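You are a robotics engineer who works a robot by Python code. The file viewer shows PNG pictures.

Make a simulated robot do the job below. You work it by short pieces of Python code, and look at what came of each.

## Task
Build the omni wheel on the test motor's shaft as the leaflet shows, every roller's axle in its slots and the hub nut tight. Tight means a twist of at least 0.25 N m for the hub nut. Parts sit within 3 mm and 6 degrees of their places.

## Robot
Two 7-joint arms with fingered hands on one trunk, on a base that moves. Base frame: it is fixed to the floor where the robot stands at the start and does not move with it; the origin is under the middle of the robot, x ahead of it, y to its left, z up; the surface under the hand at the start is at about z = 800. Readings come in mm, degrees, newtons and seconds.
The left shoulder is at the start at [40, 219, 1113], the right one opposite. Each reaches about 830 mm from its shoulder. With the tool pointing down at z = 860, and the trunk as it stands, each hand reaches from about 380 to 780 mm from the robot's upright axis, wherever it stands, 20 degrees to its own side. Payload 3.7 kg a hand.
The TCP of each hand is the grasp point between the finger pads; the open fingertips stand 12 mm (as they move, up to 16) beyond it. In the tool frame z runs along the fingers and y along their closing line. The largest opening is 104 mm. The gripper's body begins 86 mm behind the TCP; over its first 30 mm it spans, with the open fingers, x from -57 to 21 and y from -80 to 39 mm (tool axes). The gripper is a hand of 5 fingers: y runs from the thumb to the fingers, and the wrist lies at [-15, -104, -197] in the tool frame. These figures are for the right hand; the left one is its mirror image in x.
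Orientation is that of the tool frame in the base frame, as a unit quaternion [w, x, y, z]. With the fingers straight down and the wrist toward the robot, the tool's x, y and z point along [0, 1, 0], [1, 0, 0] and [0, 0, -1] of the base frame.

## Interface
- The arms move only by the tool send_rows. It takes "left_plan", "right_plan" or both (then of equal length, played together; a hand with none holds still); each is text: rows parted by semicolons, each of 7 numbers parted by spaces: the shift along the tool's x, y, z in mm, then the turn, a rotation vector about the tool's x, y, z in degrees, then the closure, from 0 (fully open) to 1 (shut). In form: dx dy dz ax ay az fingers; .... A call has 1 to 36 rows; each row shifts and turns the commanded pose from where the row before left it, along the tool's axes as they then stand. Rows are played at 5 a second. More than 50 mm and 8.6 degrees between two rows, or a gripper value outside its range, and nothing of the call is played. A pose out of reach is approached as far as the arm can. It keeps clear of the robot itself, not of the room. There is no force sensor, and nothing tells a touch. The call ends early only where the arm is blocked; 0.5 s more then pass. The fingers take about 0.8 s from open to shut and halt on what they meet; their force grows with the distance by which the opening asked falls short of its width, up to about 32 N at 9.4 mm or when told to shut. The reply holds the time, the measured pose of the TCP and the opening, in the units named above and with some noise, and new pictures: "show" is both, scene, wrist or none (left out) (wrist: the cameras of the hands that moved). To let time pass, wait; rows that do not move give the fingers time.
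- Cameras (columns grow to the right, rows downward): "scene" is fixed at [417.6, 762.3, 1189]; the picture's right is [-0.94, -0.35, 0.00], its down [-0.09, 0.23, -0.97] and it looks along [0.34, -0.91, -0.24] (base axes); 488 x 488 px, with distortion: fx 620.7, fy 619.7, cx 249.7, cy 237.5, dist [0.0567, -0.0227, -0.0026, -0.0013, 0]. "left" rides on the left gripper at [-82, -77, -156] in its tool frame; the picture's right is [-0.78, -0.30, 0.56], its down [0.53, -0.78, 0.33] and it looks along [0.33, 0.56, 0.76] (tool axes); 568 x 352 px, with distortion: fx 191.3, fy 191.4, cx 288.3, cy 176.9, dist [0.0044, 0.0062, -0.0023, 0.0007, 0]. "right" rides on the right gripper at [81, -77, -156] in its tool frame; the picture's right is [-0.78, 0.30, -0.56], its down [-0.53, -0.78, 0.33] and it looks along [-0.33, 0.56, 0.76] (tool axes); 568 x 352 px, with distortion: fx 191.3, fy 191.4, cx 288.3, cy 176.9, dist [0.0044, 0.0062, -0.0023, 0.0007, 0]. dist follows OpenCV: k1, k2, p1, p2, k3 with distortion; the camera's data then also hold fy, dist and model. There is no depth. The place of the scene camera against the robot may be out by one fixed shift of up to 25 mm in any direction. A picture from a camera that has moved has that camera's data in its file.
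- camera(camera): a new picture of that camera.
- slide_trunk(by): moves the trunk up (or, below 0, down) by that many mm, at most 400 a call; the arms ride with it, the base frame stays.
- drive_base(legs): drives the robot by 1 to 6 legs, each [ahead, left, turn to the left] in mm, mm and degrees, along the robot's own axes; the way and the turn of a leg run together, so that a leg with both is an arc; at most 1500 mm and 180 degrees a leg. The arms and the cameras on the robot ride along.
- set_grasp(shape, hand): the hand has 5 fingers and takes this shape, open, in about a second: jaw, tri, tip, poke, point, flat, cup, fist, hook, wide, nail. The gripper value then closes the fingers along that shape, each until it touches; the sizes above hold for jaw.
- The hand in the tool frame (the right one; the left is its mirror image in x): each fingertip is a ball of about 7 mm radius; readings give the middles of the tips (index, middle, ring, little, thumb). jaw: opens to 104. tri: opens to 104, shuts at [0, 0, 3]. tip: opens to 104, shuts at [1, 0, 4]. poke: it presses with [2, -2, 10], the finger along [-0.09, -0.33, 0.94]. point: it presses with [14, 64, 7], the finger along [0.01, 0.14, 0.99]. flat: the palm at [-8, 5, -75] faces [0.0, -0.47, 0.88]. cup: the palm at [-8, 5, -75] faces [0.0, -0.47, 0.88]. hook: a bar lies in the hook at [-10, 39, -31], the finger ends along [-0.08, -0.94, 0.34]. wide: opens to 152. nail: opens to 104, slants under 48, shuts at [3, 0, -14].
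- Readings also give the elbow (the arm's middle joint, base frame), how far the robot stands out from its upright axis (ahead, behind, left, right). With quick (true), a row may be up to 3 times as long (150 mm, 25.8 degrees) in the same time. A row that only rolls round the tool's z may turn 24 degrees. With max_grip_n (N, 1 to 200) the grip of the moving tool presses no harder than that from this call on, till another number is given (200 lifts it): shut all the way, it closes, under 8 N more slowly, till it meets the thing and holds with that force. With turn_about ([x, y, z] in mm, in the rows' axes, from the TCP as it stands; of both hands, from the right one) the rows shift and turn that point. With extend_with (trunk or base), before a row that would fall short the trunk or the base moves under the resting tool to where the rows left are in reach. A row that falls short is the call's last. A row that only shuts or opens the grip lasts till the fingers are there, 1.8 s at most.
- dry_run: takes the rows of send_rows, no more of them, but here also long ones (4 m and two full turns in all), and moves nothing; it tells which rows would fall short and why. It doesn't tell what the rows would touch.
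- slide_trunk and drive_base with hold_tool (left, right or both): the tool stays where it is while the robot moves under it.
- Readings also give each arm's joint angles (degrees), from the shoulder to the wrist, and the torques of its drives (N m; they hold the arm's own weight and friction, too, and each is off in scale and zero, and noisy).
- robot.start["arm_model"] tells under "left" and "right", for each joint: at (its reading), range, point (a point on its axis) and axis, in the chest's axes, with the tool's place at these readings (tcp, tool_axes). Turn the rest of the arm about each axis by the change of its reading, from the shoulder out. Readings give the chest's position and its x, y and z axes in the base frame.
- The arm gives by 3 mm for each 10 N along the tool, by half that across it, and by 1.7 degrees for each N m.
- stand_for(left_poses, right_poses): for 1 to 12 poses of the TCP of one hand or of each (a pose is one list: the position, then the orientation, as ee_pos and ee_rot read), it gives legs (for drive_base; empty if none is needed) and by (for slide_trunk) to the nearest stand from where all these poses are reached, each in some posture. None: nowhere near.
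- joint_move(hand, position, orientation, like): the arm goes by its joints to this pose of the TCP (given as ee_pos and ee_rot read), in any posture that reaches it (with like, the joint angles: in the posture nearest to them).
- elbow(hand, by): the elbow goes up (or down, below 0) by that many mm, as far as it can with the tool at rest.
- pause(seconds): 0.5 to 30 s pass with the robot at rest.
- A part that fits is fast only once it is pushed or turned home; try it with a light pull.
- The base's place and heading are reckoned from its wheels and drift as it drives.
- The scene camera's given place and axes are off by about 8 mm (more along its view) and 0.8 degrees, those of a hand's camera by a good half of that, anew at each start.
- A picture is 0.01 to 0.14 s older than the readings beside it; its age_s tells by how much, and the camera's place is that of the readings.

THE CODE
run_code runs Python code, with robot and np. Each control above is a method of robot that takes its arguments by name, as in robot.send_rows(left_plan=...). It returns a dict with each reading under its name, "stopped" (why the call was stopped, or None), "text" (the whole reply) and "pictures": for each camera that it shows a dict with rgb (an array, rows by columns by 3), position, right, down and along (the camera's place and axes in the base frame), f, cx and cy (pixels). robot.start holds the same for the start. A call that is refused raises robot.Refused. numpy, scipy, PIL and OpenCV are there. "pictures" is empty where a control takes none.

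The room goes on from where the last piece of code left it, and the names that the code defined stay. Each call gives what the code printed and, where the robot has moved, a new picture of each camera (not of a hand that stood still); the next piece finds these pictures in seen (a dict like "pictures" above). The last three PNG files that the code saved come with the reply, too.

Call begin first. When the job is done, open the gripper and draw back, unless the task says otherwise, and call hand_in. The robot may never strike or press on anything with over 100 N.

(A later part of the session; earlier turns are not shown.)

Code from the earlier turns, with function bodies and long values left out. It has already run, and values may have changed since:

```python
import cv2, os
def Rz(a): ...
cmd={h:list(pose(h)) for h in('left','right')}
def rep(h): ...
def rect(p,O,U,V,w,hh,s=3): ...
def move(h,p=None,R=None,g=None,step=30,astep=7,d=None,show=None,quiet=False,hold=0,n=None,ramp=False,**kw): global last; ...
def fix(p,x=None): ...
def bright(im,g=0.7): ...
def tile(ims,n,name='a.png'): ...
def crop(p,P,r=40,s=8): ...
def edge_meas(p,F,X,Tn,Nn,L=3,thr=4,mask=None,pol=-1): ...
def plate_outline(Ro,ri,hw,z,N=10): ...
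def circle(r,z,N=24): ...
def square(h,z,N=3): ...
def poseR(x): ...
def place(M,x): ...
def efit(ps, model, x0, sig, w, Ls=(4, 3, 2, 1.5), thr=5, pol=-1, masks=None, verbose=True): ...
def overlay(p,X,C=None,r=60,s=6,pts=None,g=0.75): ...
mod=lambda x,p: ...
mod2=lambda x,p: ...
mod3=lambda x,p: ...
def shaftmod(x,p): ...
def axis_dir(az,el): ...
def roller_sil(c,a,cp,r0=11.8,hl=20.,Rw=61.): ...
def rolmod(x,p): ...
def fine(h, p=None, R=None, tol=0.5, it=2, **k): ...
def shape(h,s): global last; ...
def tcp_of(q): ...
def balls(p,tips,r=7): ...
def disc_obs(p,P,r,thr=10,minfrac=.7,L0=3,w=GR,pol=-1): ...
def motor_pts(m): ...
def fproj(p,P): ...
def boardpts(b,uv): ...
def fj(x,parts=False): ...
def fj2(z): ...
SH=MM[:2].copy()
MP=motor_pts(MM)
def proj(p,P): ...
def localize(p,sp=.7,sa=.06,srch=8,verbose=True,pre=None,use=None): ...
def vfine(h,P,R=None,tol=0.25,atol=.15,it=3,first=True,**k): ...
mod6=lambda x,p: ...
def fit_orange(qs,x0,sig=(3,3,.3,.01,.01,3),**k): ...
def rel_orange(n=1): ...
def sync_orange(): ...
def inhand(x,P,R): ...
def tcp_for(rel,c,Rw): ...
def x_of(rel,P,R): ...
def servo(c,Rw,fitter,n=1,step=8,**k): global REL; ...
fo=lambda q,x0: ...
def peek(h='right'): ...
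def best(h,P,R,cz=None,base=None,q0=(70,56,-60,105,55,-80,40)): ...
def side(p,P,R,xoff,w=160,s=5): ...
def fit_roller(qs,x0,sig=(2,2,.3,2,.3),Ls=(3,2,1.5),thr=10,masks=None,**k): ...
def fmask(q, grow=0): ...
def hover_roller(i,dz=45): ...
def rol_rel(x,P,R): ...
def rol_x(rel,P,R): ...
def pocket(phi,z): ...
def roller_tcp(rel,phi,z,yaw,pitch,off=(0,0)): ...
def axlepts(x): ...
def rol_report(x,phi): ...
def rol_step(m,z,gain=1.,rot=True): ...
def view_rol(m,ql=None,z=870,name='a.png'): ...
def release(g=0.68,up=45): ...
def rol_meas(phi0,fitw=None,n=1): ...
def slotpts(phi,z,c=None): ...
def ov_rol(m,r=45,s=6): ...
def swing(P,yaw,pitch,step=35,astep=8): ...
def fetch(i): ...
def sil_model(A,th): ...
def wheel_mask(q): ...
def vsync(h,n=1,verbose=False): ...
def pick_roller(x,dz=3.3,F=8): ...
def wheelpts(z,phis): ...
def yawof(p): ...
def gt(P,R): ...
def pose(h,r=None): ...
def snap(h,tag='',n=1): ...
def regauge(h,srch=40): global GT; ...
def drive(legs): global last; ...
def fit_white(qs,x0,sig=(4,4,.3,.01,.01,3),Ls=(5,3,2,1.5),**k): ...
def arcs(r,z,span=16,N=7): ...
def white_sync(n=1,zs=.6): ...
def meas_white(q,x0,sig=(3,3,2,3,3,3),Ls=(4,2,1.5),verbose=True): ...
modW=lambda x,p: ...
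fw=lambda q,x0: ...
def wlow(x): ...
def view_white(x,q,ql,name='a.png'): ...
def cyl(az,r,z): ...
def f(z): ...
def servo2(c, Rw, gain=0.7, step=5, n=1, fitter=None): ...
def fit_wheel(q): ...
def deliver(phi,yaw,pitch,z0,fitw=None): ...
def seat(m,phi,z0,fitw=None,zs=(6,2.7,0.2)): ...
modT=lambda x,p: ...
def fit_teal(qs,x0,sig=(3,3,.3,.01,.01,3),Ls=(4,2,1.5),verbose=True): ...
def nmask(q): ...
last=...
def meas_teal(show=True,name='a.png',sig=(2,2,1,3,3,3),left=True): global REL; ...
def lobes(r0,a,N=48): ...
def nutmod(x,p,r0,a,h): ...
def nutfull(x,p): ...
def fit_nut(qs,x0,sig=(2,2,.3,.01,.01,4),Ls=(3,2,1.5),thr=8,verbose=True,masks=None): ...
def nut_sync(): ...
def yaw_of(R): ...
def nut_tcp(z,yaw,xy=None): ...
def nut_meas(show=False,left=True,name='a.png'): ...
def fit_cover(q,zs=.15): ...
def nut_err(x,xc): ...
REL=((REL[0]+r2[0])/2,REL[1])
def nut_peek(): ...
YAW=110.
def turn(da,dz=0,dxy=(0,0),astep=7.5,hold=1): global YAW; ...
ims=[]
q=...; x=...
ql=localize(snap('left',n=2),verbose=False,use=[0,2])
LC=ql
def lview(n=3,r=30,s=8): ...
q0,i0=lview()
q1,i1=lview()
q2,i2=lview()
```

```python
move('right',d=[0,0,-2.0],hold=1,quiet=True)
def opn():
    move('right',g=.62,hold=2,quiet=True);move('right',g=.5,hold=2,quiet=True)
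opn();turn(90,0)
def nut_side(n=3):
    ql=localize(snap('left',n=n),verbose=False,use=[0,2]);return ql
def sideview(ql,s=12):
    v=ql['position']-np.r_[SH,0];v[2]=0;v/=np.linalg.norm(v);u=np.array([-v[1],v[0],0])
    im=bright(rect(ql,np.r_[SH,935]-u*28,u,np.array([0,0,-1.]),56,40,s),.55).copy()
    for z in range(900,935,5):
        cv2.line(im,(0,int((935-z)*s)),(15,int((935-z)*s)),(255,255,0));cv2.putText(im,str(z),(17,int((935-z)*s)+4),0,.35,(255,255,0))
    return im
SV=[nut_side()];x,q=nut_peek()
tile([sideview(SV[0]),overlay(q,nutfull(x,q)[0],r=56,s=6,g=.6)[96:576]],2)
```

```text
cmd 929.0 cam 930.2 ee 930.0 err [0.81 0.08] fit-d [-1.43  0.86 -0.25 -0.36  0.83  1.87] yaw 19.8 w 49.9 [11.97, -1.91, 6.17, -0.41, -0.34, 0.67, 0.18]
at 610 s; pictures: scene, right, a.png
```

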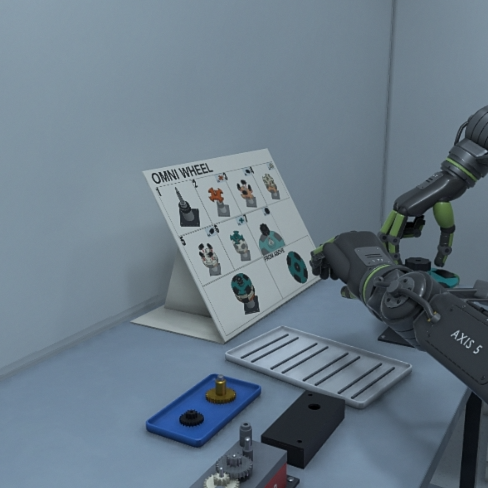

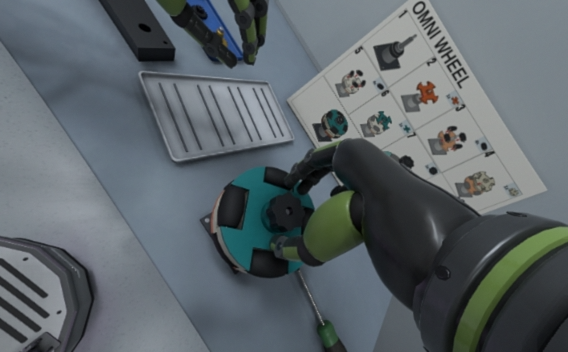

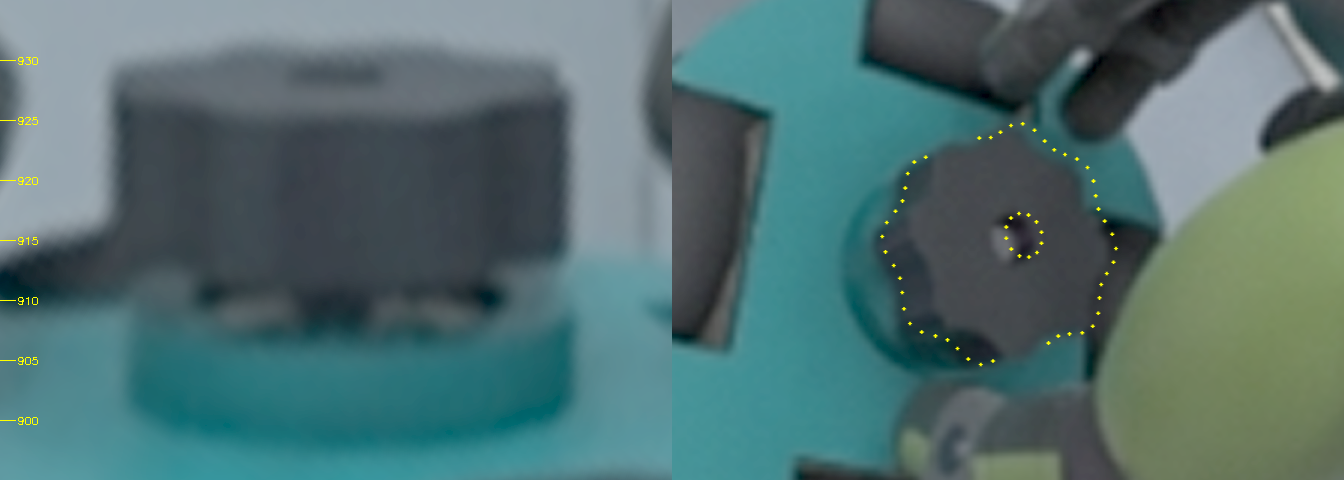

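```python
def nut_top(ql,s=12):
    v=ql['position']-np.r_[SH,0];v[2]=0;v/=np.linalg.norm(v);u=np.array([-v[1],v[0],0])
    im=rect(ql,np.r_[SH,935]-u*28,u,np.array([0,0,-1.]),56,45,s).astype(float);pr=im[:,int(14*s):int(42*s)].mean(1)
    g=-np.gradient(pr.mean(1));k=g[:int(14*s)].argmax();zt=935-k/s
    g2=np.gradient(pr[:,1]);k2=int(33*s)+g2[int(33*s):int(41*s)].argmax();zb=935-k2/s
    return zt-zb
H0=nut_top(SV[0]);print(H0)
NZ=928.7;REL=(np.array([-.6,.1,-2.8]),REL[1])
def centre(z):
    for k in range(2):
        vsync('right');P,R=cmd['right'];Pt,Rt=nut_tcp(z,YAW);e=P-Pt
        if np.abs(e).max()<.5: break
        move('right',Pt+.25*e,Rt,hold=2,quiet=True)
    print('centred',e)
TQ=[]
def stroke(n=4,da=-45,F=12,pitch=1.25,g=.85):
    global NZ
    centre(NZ);turn(110-YAW);move('right',g=.6,hold=1,quiet=True);move('right',g=g,hold=3,max_grip_n=F,quiet=True)
    ims=[]
    for k in range(n):
        turn(da,pitch*da/360);x,q=nut_peek();TQ.append((round(YAW),last['right_joint torques']));ims.append(overlay(q,nutfull(x,q)[0],r=50,s=4,g=.6))
    return ims
def back():
    global NZ
    opn();turn(20-YAW);SV.append(nut_side());NZ=928.7+nut_top(SV[-1])-H0;print('nut top %.2f'%NZ)
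I=[]
for k in range(2):
    I+=stroke();back()
tile(I,4,'b.png');tile([sideview(s_,9) for s_ in SV],3)
```

```text
33.41666666666663
centred [-0.21  0.32  0.26]
cmd 928.8 cam 928.9 ee 929.6 err [-0.84  0.28] fit-d [ 0.3  -0.26  0.01  0.07 -0.67  3.59] yaw 65.4 w 29.8 [13.91, -1.93, 7.58, 0.12, 1.1, 0.67, 0.27]
cmd 928.6 cam 928.8 ee 928.1 err [-0.19  0.67] fit-d [ 0.09 -0.1   0.12 -0.01 -0.16  0.86] yaw 20.4 w 29.8 [14.3, -3.49, 8.28, -0.17, -0.09, 1.01, 0.36]
cmd 928.5 cam 928.7 ee 927.9 err [-0.05  0.42] fit-d [ 0.19 -0.07  0.1  -0.35  0.15  1.69] yaw -24.7 w 29.9 [14.55, -2.15, 7.47, -1.81, -0.95, 0.3, 0.37]
cmd 928.3 cam 929.5 ee 928.1 err [0.43 0.89] fit-d [-0.04  0.45 -0.07  0.28 -0.02 -1.58] yaw -69.7 w 29.4 [15.77, -0.86, 5.86, -1.25, -0.44, -0.54, 0.24]
nut top 927.78
centred [-1.33  0.44  0.61]
cmd 927.8 cam 927.9 ee 928.4 err [ 0.1  -0.88] fit-d [-0.34  0.25  0.13  0.63 -0.03 -0.38] yaw 65.0 w 33.2 [13.99, -0.78, 7.87, -0.88, 0.61, 0.97, 0.15]
cmd 927.6 cam 927.9 ee 928.1 err [-0.01  0.04] fit-d [ 0.09  0.26  0.11  0.25 -0.15  1.93] yaw 19.8 w 32.2 [13.15, -2.76, 6.77, -2.01, -0.5, 0.65, 0.16]
cmd 927.5 cam 928.3 ee 927.1 err [-0.18  0.75] fit-d [-0.16 -0.42  0.04  0.28 -0.28  2.85] yaw -24.7 w 31.6 [14.65, -1.6, 6.2, -2.33, -1.08, -0.17, 0.29]
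cmd 927.3 cam 928.4 ee 927.0 err [0.92 0.67] fit-d [-0.75  0.44 -0.06  0.54 -0.14 -0.14] yaw -69.8 w 31.7 [15.71, -0.2, 5.48, -2.19, -0.98, -0.44, 0.34]
nut top 927.45
at 648 s; pictures: scene, b.png, a.png
```

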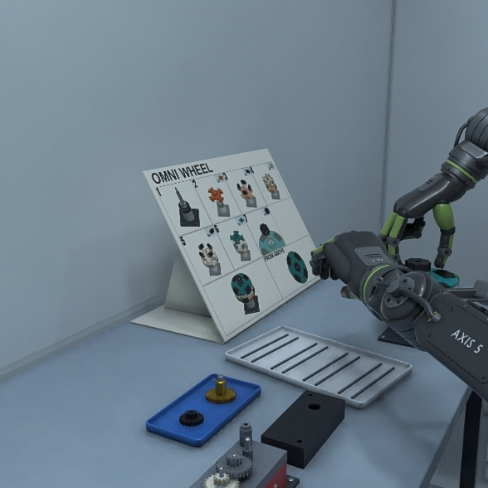

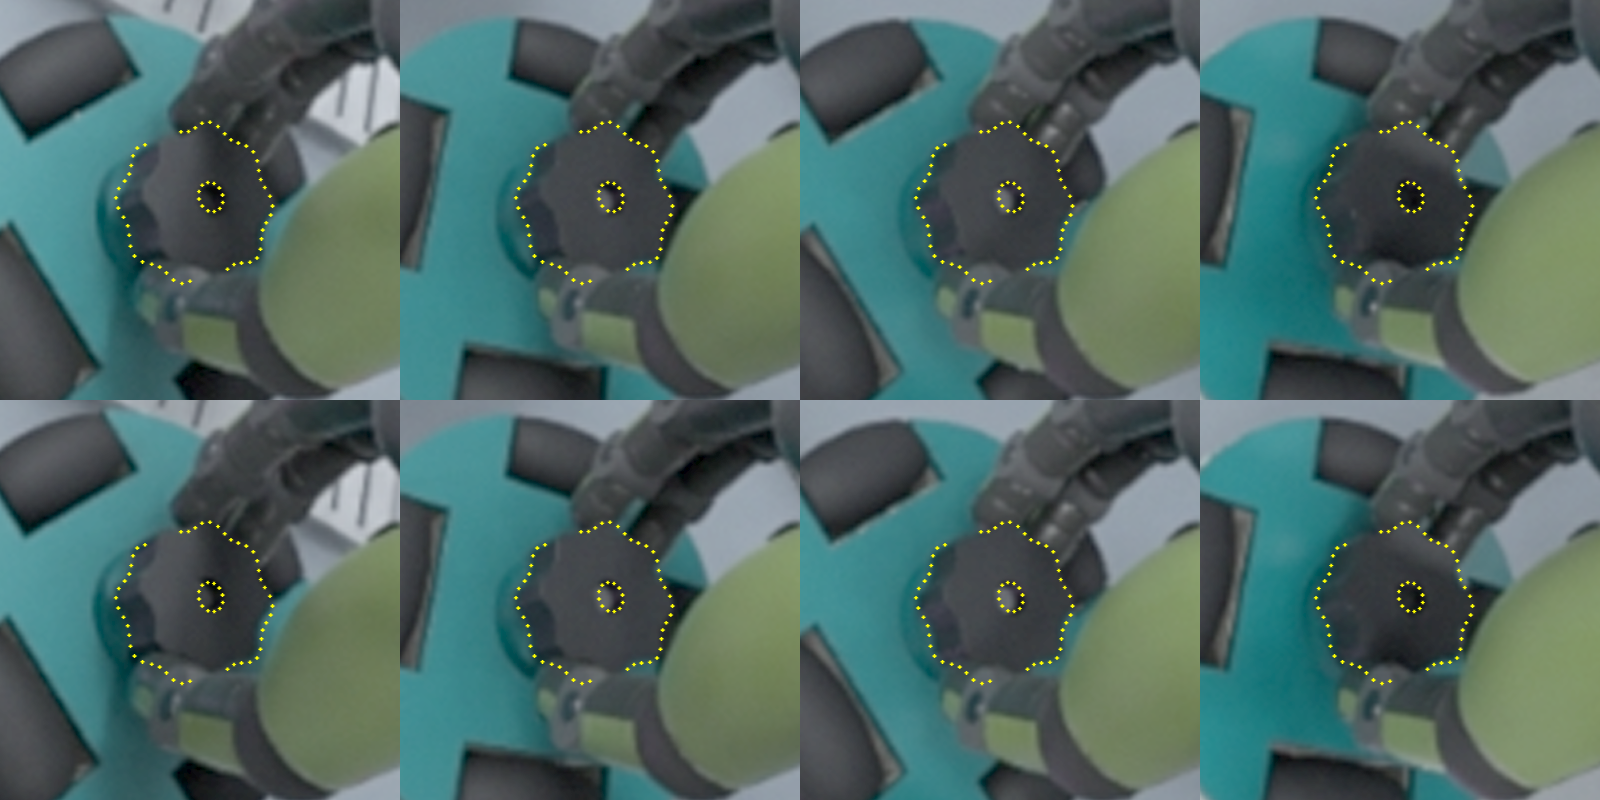

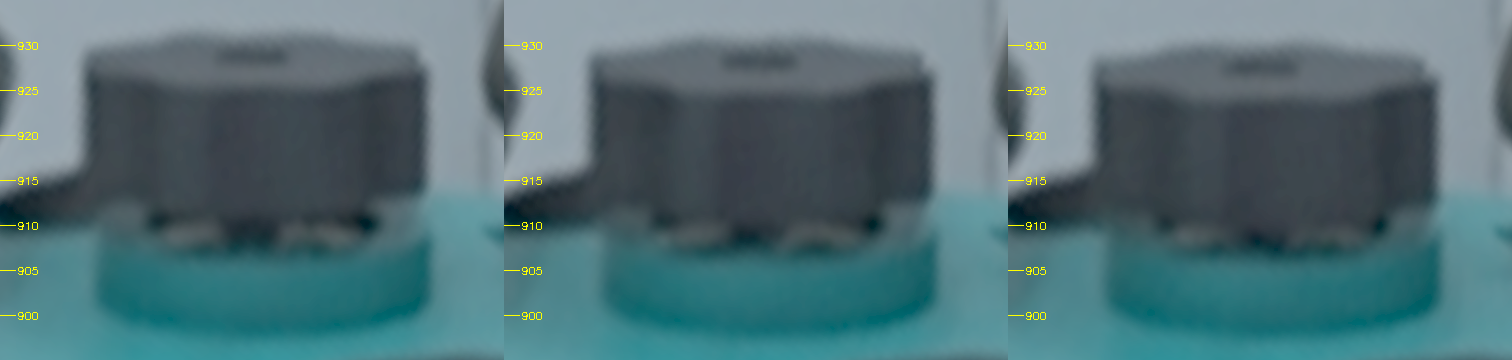

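```python
import inspect
I=stroke(); back()
I+=stroke(); back()
tile(I,4,'nut.png')
tile([sideview(q,8) for q in SV[-4:]],2,'side.png')
```

```text
centred [ 0.11  0.27 -0.47]
cmd 926.8 cam 927.1 ee 927.0 err [-1.36 -0.17] fit-d [ 1.39  0.31  0.18  0.24 -0.16  3.92] yaw 65.3 w 30.5 [14.19, -0.61, 7.49, -0.74, 0.57, 0.65, 0.13]
cmd 926.7 cam 927.0 ee 927.0 err [-0.5   0.87] fit-d [ 0.37 -0.68  0.11  0.49  0.54  2.04] yaw 20.2 w 30.5 [13.47, -2.4, 6.7, -1.68, -0.35, 0.26, 0.1]
cmd 926.5 cam 927.2 ee 927.3 err [0.32 0.98] fit-d [-0.11 -0.81  0.09 -0.21 -0.06  4.26] yaw -24.6 w 30.7 [14.18, -1.54, 6.35, -1.53, -0.72, -0.35, 0.18]
cmd 926.4 cam 927.6 ee 927.4 err [1.1  0.72] fit-d [ 0.02 -0.35  0.01  0.66  0.35  3.61] yaw -69.9 w 31.9 [16.02, -0.47, 5.56, -1.58, -0.36, -0.96, 0.12]
nut top 926.70
centred [-0.1  -0.21  0.33]
cmd 926.9 cam 926.5 ee 927.1 err [-0.44 -0.05] fit-d [ 0.66  0.49  0.1   0.12 -0.02  4.23] yaw 65.0 w 30.3 [14.68, -1.49, 7.49, -0.81, 0.49, 0.94, 0.22]
cmd 926.7 cam 926.9 ee 927.0 err [-0.2   0.37] fit-d [-0.15 -0.22  0.11  0.61  0.14  1.87] yaw 20.0 w 30.2 [13.04, -3.25, 6.78, -1.24, -0.47, 0.38, 0.21]
cmd 926.6 cam 926.6 ee 926.6 err [0.05 0.41] fit-d [-0.03 -0.27  0.09 -0.06 -0.15  3.18] yaw -25.0 w 29.7 [14.2, -2.79, 6.62, -0.81, -0.4, 0.09, 0.2]
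cmd 926.4 cam 927.1 ee 926.6 err [0.84 0.35] fit-d [ 0.27 -0.08  0.03  0.77  0.1   3.17] yaw -70.1 w 29.0 [16.3, -1.62, 6.5, -2.08, -0.72, -0.2, 0.32]
nut top 926.03
at 684 s; pictures: scene, nut.png, side.png
```

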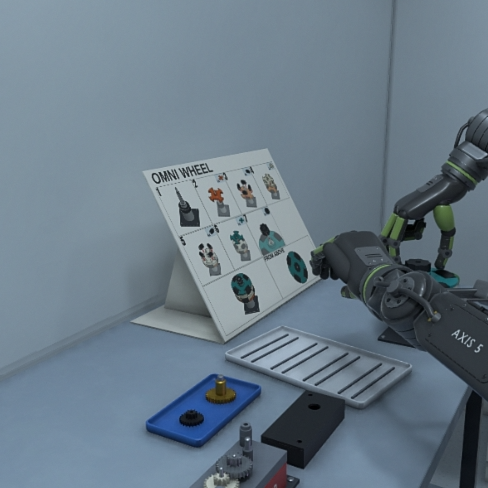

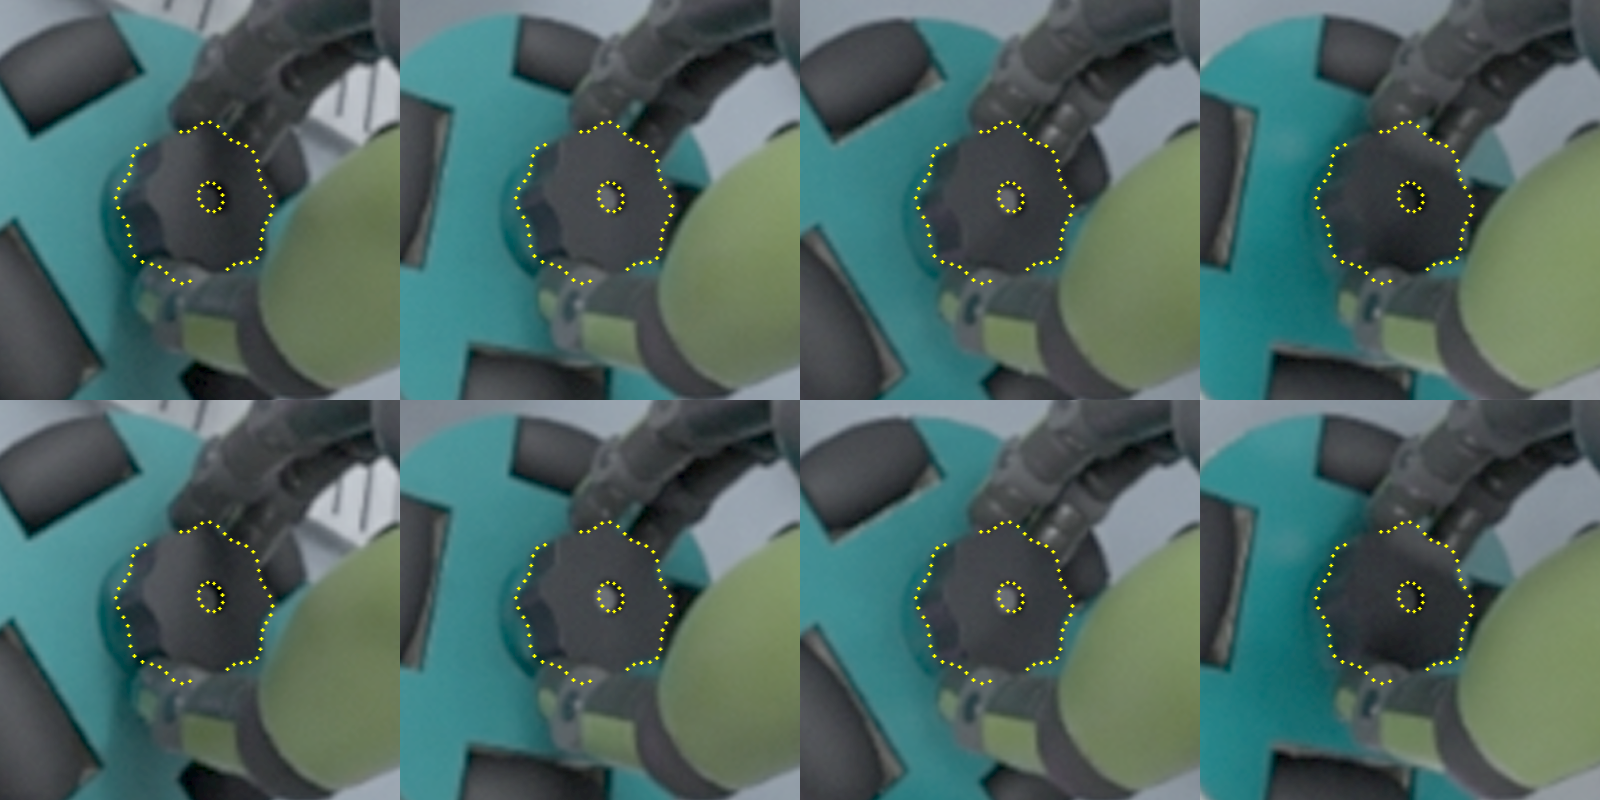

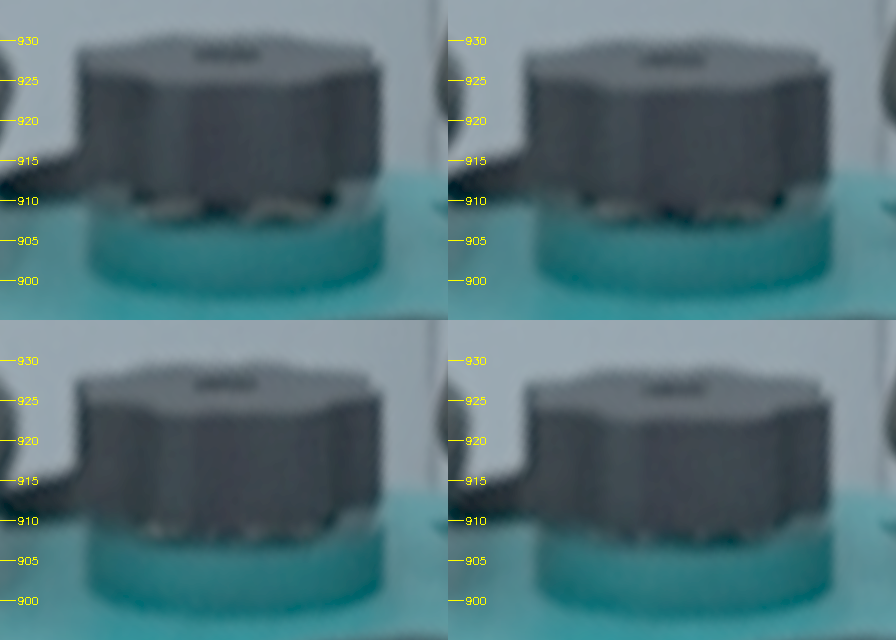

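```python
def peek2():
    q=localize(snap('right'),verbose=False);P,R=tcp_of(q);xc=fit_cover(q);x=x_of(REL,P,R)
    xf=fit_nut([q],x,(1,1,.3,1,1,8),Ls=(2,1.5),thr=5,verbose=False)
    t=last['right_joint torques']
    print('YAW %.0f cam-yaw %.1f'%(YAW,yaw_of(R)),'z %.1f'%x[2],'err',nut_err(x,xc),'lag %.1f'%(xf-x)[5],'cover yaw %.1f'%xc[5],'w',last['right_width'],'t',t[4:])
    return x,q,(xf-x)[5],t[6]
def stroke2(n=8,da=-22.5,F=12,pitch=1.25,g=.85,lagmax=9,tmax=.6):
    centre(NZ);turn(110-YAW);move('right',g=.6,hold=1,quiet=True);move('right',g=g,hold=3,max_grip_n=F,quiet=True)
    ims=[];hit=False
    for k in range(n):
        turn(da,pitch*da/360);x,q,lag,t7=peek2();TQ.append((round(YAW),last['right_joint torques']));ims.append(overlay(q,nutfull(x,q)[0],r=50,s=4,g=.6))
        if abs(lag)>lagmax or abs(t7)>tmax: hit=True;print('resistance');break
    return ims,hit
I,hit=stroke2()
if not hit: back()
tile(I,4,'nut.png')
tile([sideview(q,8) for q in SV[-2:]],2,'side.png')
```

```text
centred [ 0.62 -0.   -0.54]
YAW 88 cam-yaw 87.7 z 927.9 err [-1.35 -0.67] lag 5.8 cover yaw 34.6 w 29.9 t [0.66, 0.22, 0.13]
YAW 65 cam-yaw 65.2 z 927.6 err [-1.25 -0.23] lag 4.8 cover yaw 34.8 w 30.0 t [0.46, 0.64, 0.26]
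YAW 42 cam-yaw 42.6 z 927.0 err [-0.11 -0.01] lag 0.9 cover yaw 35.0 w 29.7 t [0.15, 0.62, 0.16]
YAW 20 cam-yaw 20.0 z 927.0 err [0.   0.85] lag 2.9 cover yaw 34.4 w 28.6 t [-0.41, 0.44, 0.19]
YAW -2 cam-yaw -2.2 z 927.3 err [-0.12  1.24] lag 3.6 cover yaw 34.8 w 28.9 t [-0.46, -0.21, 0.17]
YAW -25 cam-yaw -25.0 z 927.5 err [0.19 0.69] lag 4.6 cover yaw 34.9 w 28.4 t [-0.51, -0.56, 0.15]
YAW -48 cam-yaw -47.6 z 927.6 err [0.93 0.52] lag 0.7 cover yaw 34.5 w 29.3 t [-0.58, -0.84, 0.1]
YAW -70 cam-yaw -69.9 z 927.6 err [1.35 0.38] lag 4.7 cover yaw 34.5 w 28.8 t [-0.41, -0.56, 0.12]
nut top 925.78
at 706 s; pictures: scene, nut.png, side.png
```

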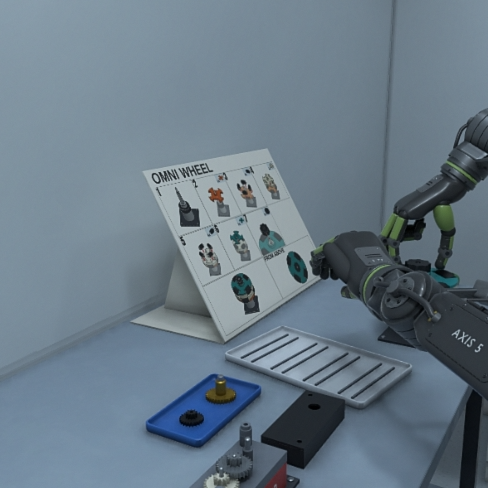

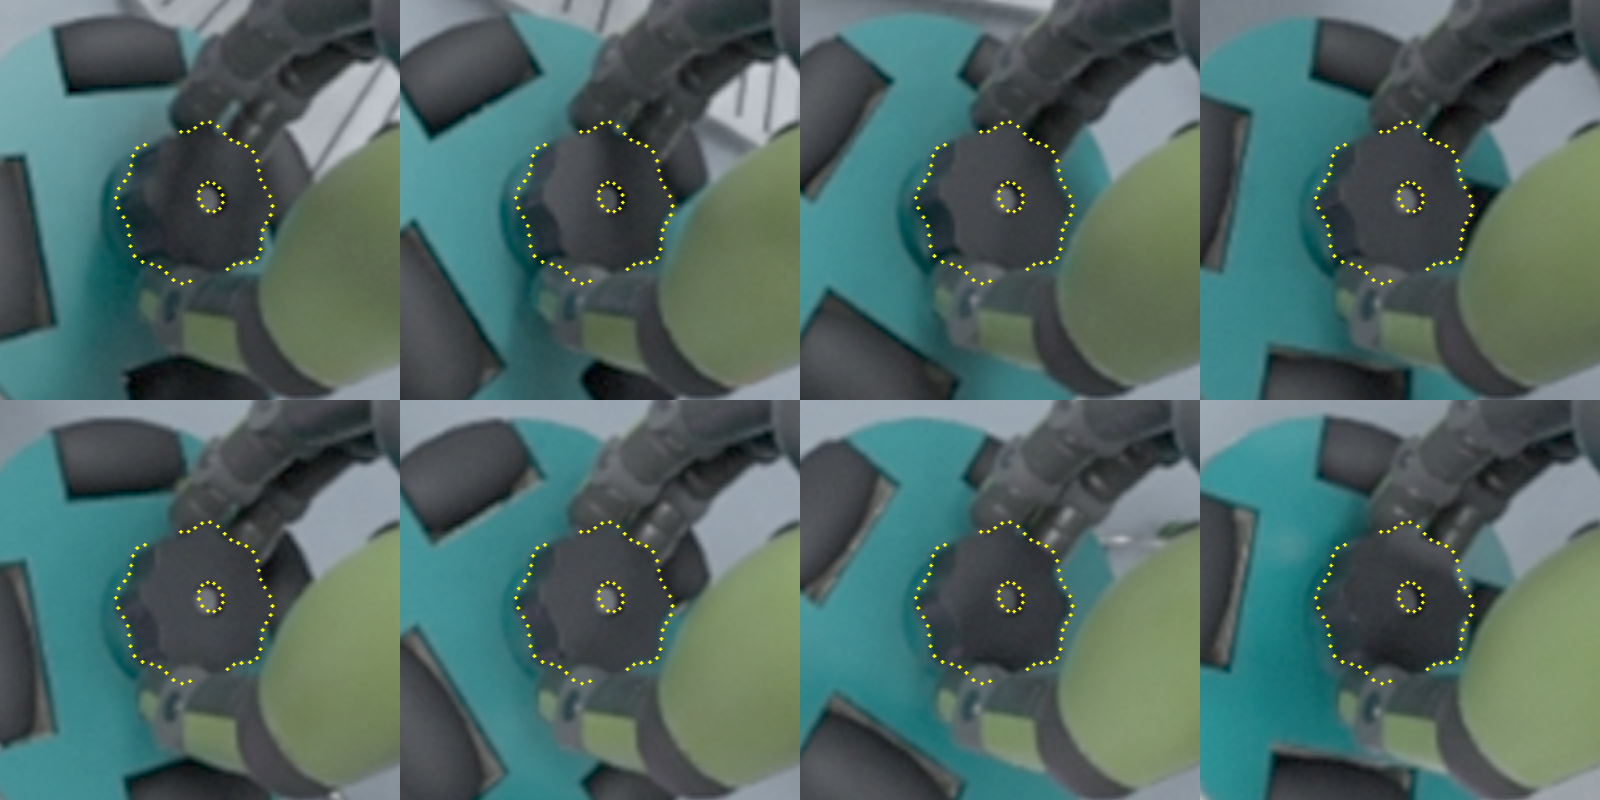

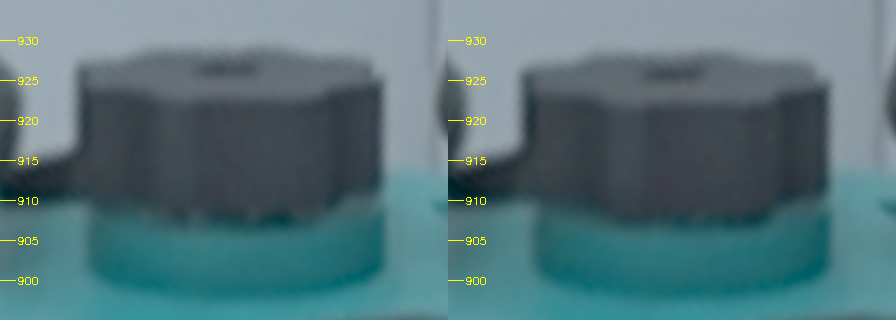

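```python
def peek2():
    q=localize(snap('right'),verbose=False);P,R=tcp_of(q);xc=fit_cover(q);x=x_of(REL,P,R)
    xf=fit_nut([q],x,(1,1,.3,1,1,8),Ls=(2,1.5),thr=5,verbose=False)
    t=last['right_joint torques']
    zc=(cmd['right'][0]+cmd['right'][1]@REL[0])[2];ze=(pose('right')[0]+R@REL[0])[2]-.4
    print('YAW %.0f cam %.1f'%(YAW,yaw_of(R)),'z cmd %.1f cam %.1f ee %.1f'%(zc,x[2],ze),'err',nut_err(x,xc),'lag %.1f'%(xf-x)[5],'cov %.1f'%xc[5],'w',last['right_width'],'t',t)
    return x,q,(xf-x)[5],t[6]
NZ=925.5
I,hit=stroke2()
if not hit: back()
tile(I,4,'nut.png')
tile([sideview(q,8) for q in SV[-2:]],2,'side.png')
```

```text
centred [ 0.9   0.16 -0.06]
YAW 88 cam 87.7 z cmd 925.4 cam 925.7 ee 925.3 err [-1.07 -0.21] lag 6.9 cov 34.3 w 31.1 t [15.88, -0.55, 6.96, -0.65, 0.79, 0.51, 0.23]
YAW 65 cam 65.5 z cmd 925.3 cam 926.3 ee 925.9 err [-0.92 -0.16] lag 4.6 cov 34.7 w 30.9 t [14.82, -2.08, 7.65, -0.63, 0.7, 0.96, 0.28]
YAW 42 cam 42.7 z cmd 925.3 cam 925.5 ee 925.9 err [-0.41  0.31] lag 3.3 cov 34.6 w 30.9 t [14.41, -3.42, 7.38, -1.84, -0.05, 1.18, 0.25]
YAW 20 cam 20.0 z cmd 925.2 cam 925.2 ee 925.7 err [-0.25  0.67] lag 2.6 cov 34.5 w 30.9 t [12.2, -3.17, 6.31, -1.18, -0.27, 0.36, 0.22]
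YAW -2 cam -2.2 z cmd 925.1 cam 925.5 ee 925.5 err [-0.31  0.69] lag 2.8 cov 34.6 w 30.9 t [12.7, -2.3, 6.07, -1.24, -0.64, 0.06, 0.22]
YAW -25 cam -24.7 z cmd 925.0 cam 925.8 ee 925.3 err [-0.22  0.75] lag 2.7 cov 35.0 w 30.9 t [12.93, -2.31, 5.71, -0.81, -0.26, -0.15, 0.23]
YAW -48 cam -47.3 z cmd 924.9 cam 926.1 ee 927.0 err [0.1  1.28] lag 3.3 cov 34.6 w 31.1 t [14.83, -1.35, 5.74, -1.19, -0.5, -0.48, 0.13]
YAW -70 cam -69.8 z cmd 924.9 cam 926.0 ee 926.9 err [0.7  1.21] lag 2.6 cov 34.6 w 30.4 t [14.39, -0.58, 5.16, -0.81, 0.26, -0.72, 0.13]
nut top 925.20
at 728 s; pictures: scene, nut.png, side.png
```

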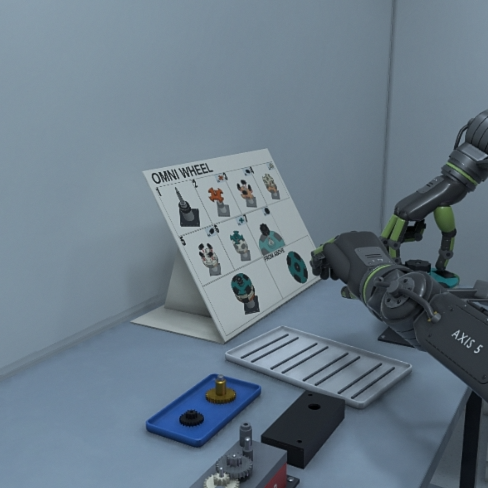

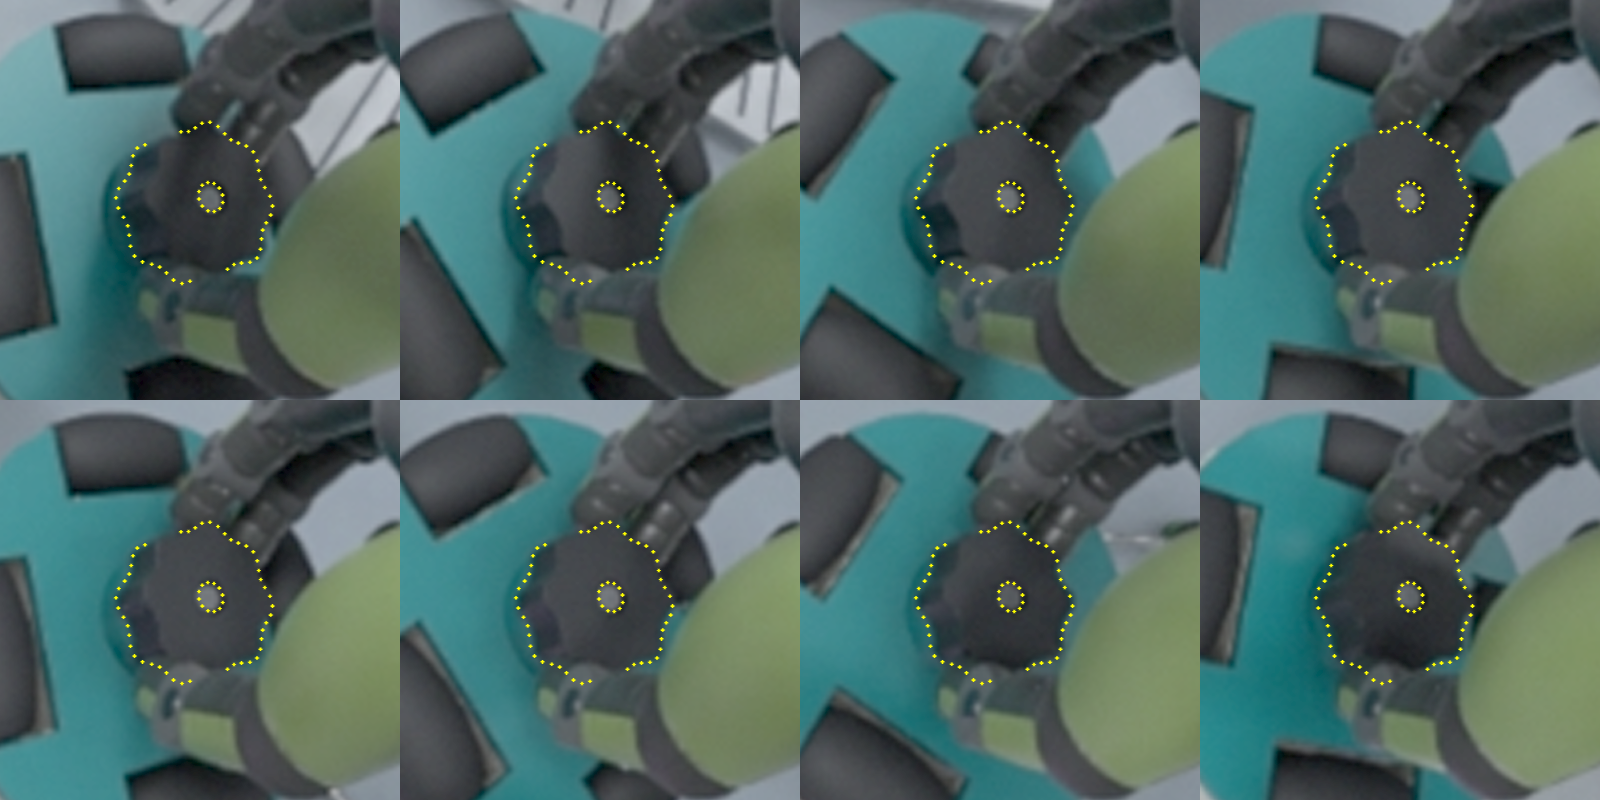

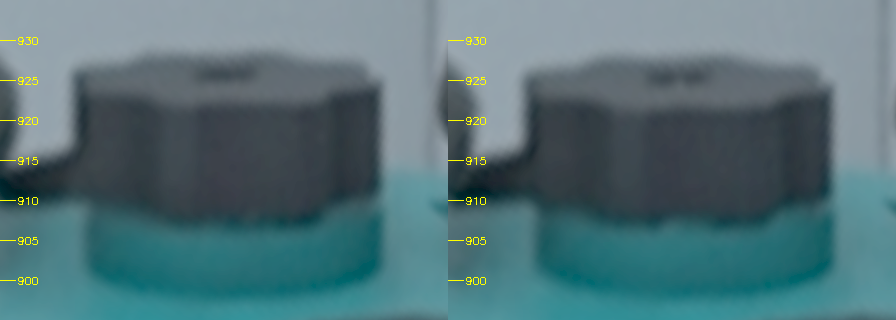

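```python
NZ=925.0
I,hit=stroke2()
if not hit: back()
tile(I,4,'nut.png')
tile([sideview(q,8) for q in SV[-2:]],2,'side.png')
```

```text
centred [-0.03  0.33 -0.45]
YAW 88 cam 87.7 z cmd 924.5 cam 924.8 ee 924.8 err [-0.66 -0.97] lag 5.4 cov 34.5 w 31.2 t [15.98, -0.12, 6.79, -0.59, 0.7, 0.43, 0.25]
YAW 65 cam 64.8 z cmd 924.4 cam 924.6 ee 924.8 err [-0.02 -0.57] lag 4.1 cov 34.6 w 30.9 t [14.65, -1.53, 8.0, -1.66, 0.44, 1.15, 0.17]
YAW 42 cam 42.6 z cmd 924.3 cam 925.0 ee 924.7 err [-0.1  -0.44] lag 2.4 cov 34.6 w 30.9 t [13.95, -3.54, 7.71, -1.99, -0.19, 1.26, 0.25]
YAW 20 cam 20.0 z cmd 924.2 cam 924.4 ee 924.8 err [-0.01 -0.01] lag 3.1 cov 34.5 w 30.8 t [13.79, -2.54, 7.0, -1.43, -0.4, 0.6, 0.16]
YAW -2 cam -2.7 z cmd 924.2 cam 925.0 ee 924.1 err [0.09 0.28] lag 6.9 cov 34.7 w 30.5 t [14.82, -2.16, 8.29, -2.06, -1.34, 0.34, 0.32]
YAW -25 cam -24.9 z cmd 924.1 cam 924.5 ee 923.8 err [0.23 0.27] lag 4.1 cov 35.0 w 30.4 t [15.34, -1.86, 6.32, -1.65, -0.87, -0.12, 0.22]
YAW -48 cam -47.4 z cmd 924.0 cam 925.2 ee 924.2 err [0.64 0.29] lag 2.1 cov 34.8 w 30.5 t [15.62, -1.57, 6.45, -1.48, -0.95, -0.39, 0.32]
YAW -70 cam -70.0 z cmd 923.9 cam 925.1 ee 924.3 err [1.5  0.32] lag 6.4 cov 34.4 w 30.5 t [17.67, -0.1, 6.45, -1.49, -0.8, -0.55, 0.26]
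nut top 924.37
at 749 s; pictures: scene, nut.png, side.png
```

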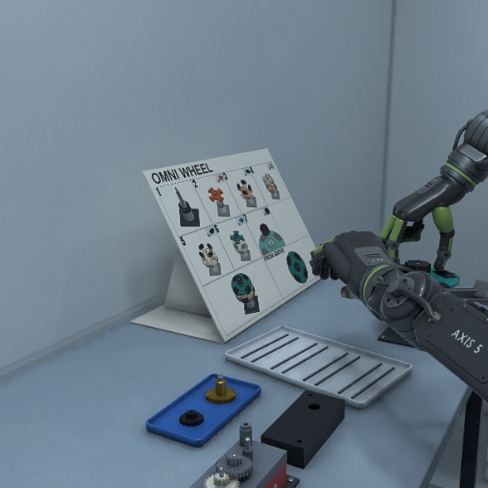

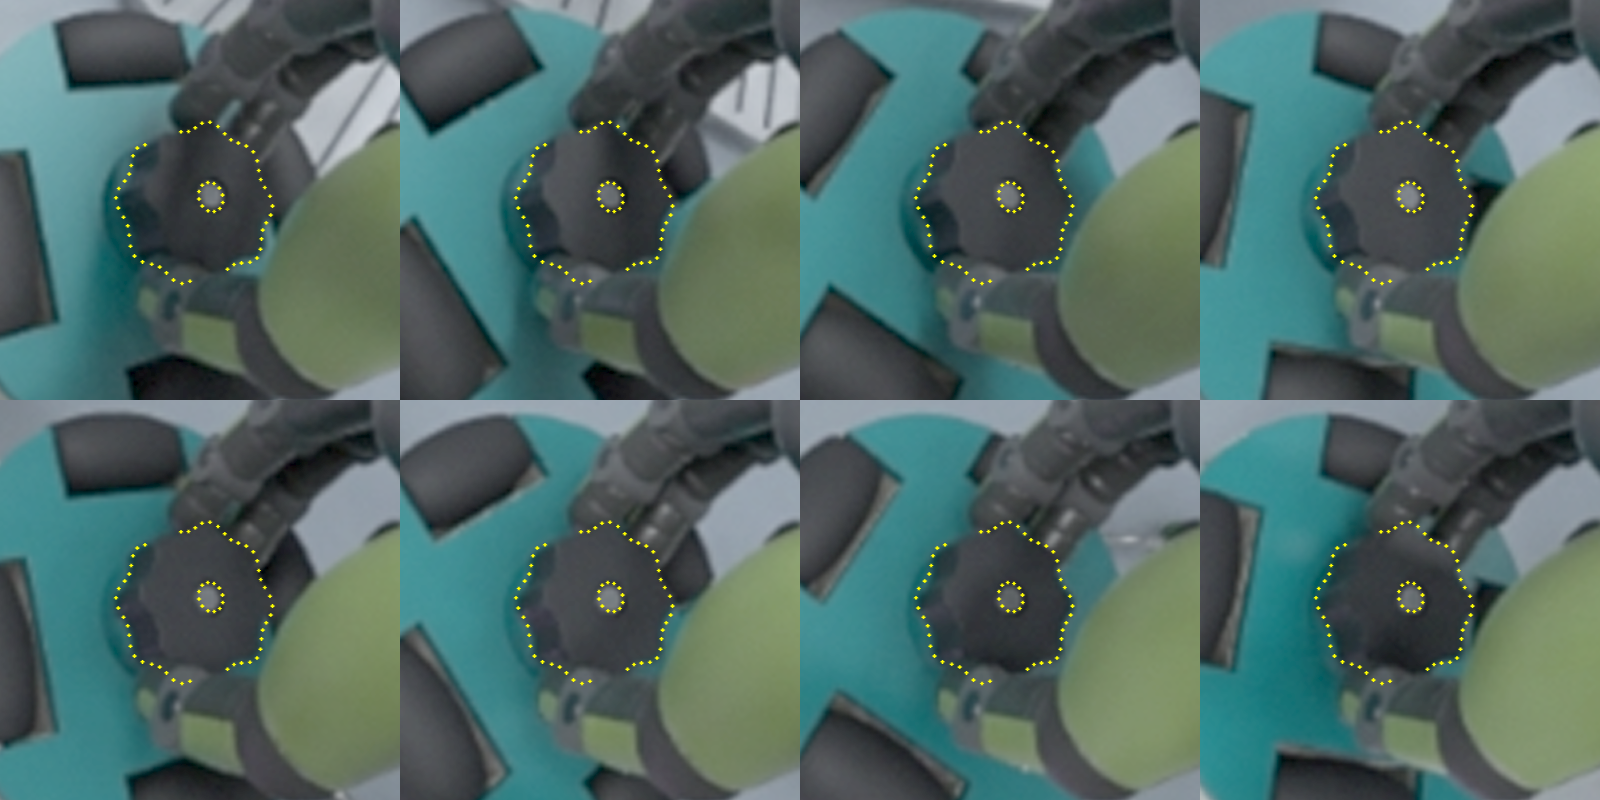

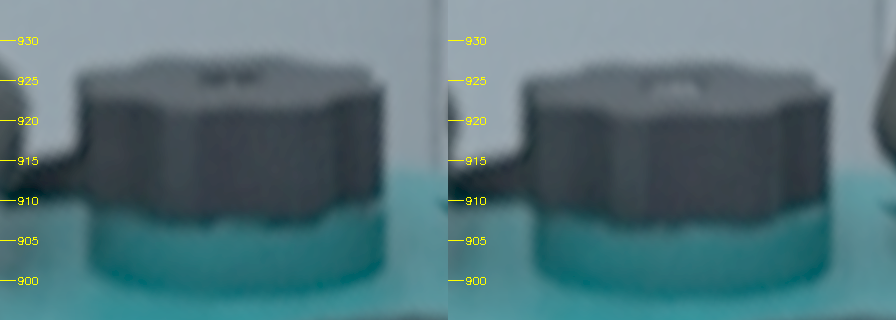

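```python
NZ=924.6
I,hit=stroke2(n=12,da=-15,lagmax=10)
if not hit: back()
tile(I,4,'nut.png')
tile([sideview(q,8) for q in SV[-2:]],2,'side.png')
```

```text
centred [-0.46 -0.05  0.23]
YAW 95 cam 95.0 z cmd 924.8 cam 923.7 ee 925.1 err [-0.51 -0.48] lag 5.7 cov 34.4 w 32.3 t [16.1, 0.02, 6.63, -0.63, 0.71, 0.68, 0.18]
YAW 80 cam 79.9 z cmd 924.7 cam 924.8 ee 925.1 err [-0.93 -0.63] lag 8.7 cov 34.4 w 32.3 t [14.94, -0.45, 6.44, -0.86, 0.48, 0.78, 0.21]
YAW 65 cam 65.0 z cmd 924.7 cam 925.5 ee 925.1 err [-1.03 -0.44] lag 9.9 cov 34.3 w 31.9 t [13.8, -0.4, 7.09, -1.89, 0.08, 1.06, 0.11]
YAW 50 cam 50.0 z cmd 924.6 cam 925.1 ee 926.0 err [-0.86 -0.26] lag 11.0 cov 34.7 w 31.4 t [14.18, -0.89, 6.94, -2.12, -0.32, 1.03, 0.29]
resistance
at 759 s; pictures: scene, right, nut.png, side.png
```

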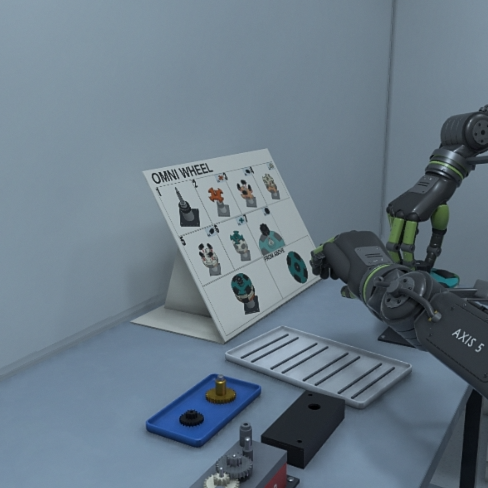

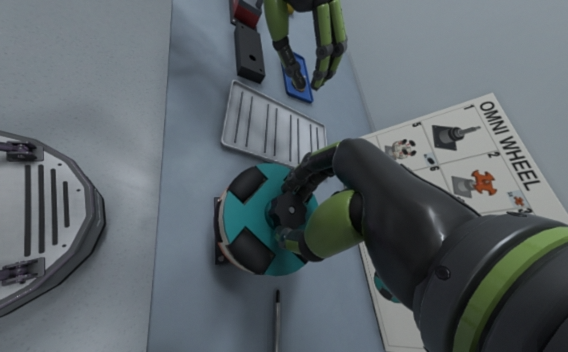

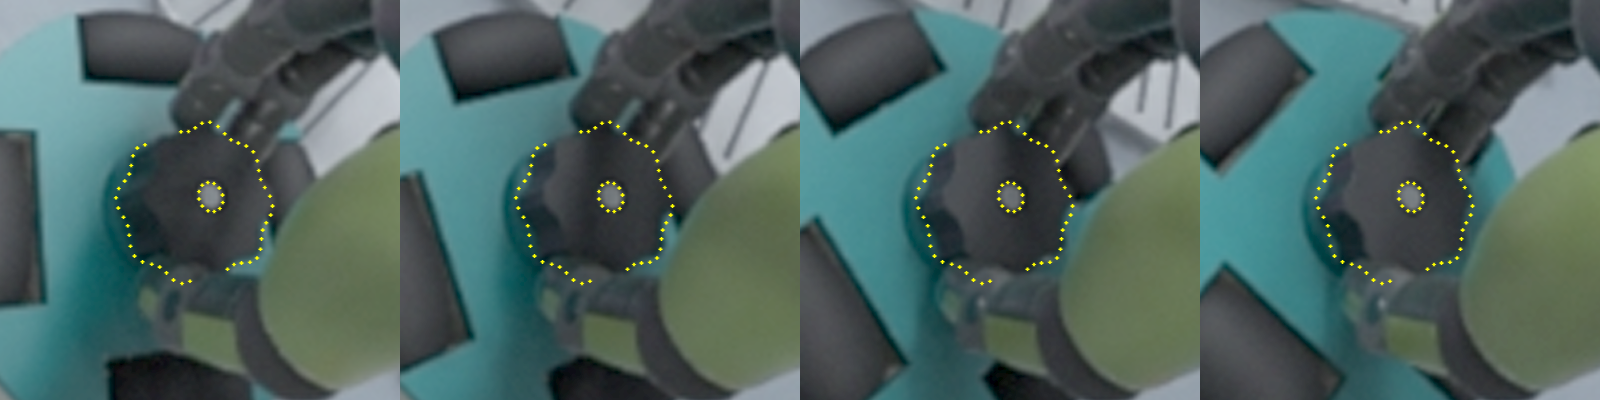

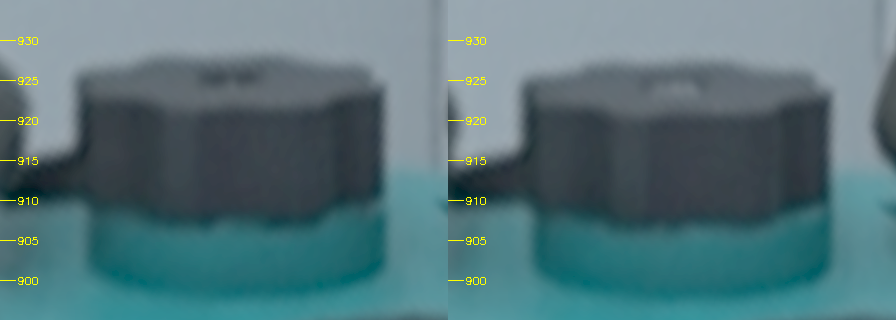

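```python
def cont(n,da=-15,pitch=1.25,lagmax=17,tmax=.6):
    ims=[];hit=False
    for k in range(n):
        turn(da,pitch*da/360);x,q,lag,t7=peek2();TQ.append((round(YAW),last['right_joint torques']));ims.append(overlay(q,nutfull(x,q)[0],r=50,s=4,g=.6))
        if abs(lag)>lagmax or abs(t7)>tmax: hit=True;print('resistance');break
    return ims,hit
I,hit=cont(8)
tile(I,4,'nut.png')
```

```text
YAW 35 cam 35.2 z cmd 924.6 cam 924.7 ee 925.9 err [ 0.33 -0.5 ] lag 5.3 cov 34.5 w 31.0 t [12.42, -2.87, 6.58, -1.49, -0.02, 0.77, 0.3]
YAW 20 cam 20.5 z cmd 924.5 cam 925.4 ee 925.3 err [-0.2   1.03] lag -1.0 cov 34.1 w 31.0 t [12.2, -2.09, 6.5, -1.84, -0.59, 0.21, 0.31]
YAW 5 cam 5.3 z cmd 924.5 cam 925.3 ee 925.2 err [-0.32  1.11] lag -12.6 cov 34.0 w 31.1 t [12.59, -1.33, 5.97, -1.97, -0.9, -0.38, 0.3]
YAW -10 cam -9.8 z cmd 924.4 cam 924.6 ee 925.0 err [-0.42 -1.28] lag -4.2 cov 34.3 w 31.2 t [12.34, -3.58, 6.7, -0.04, -0.22, 0.83, 0.53]
YAW -25 cam -24.4 z cmd 924.4 cam 924.9 ee 925.0 err [-0.82 -0.94] lag 7.1 cov 34.4 w 30.6 t [12.99, -2.95, 6.46, -0.96, -0.43, 0.47, 0.63]
resistance
at 763 s; pictures: scene, right, nut.png
```

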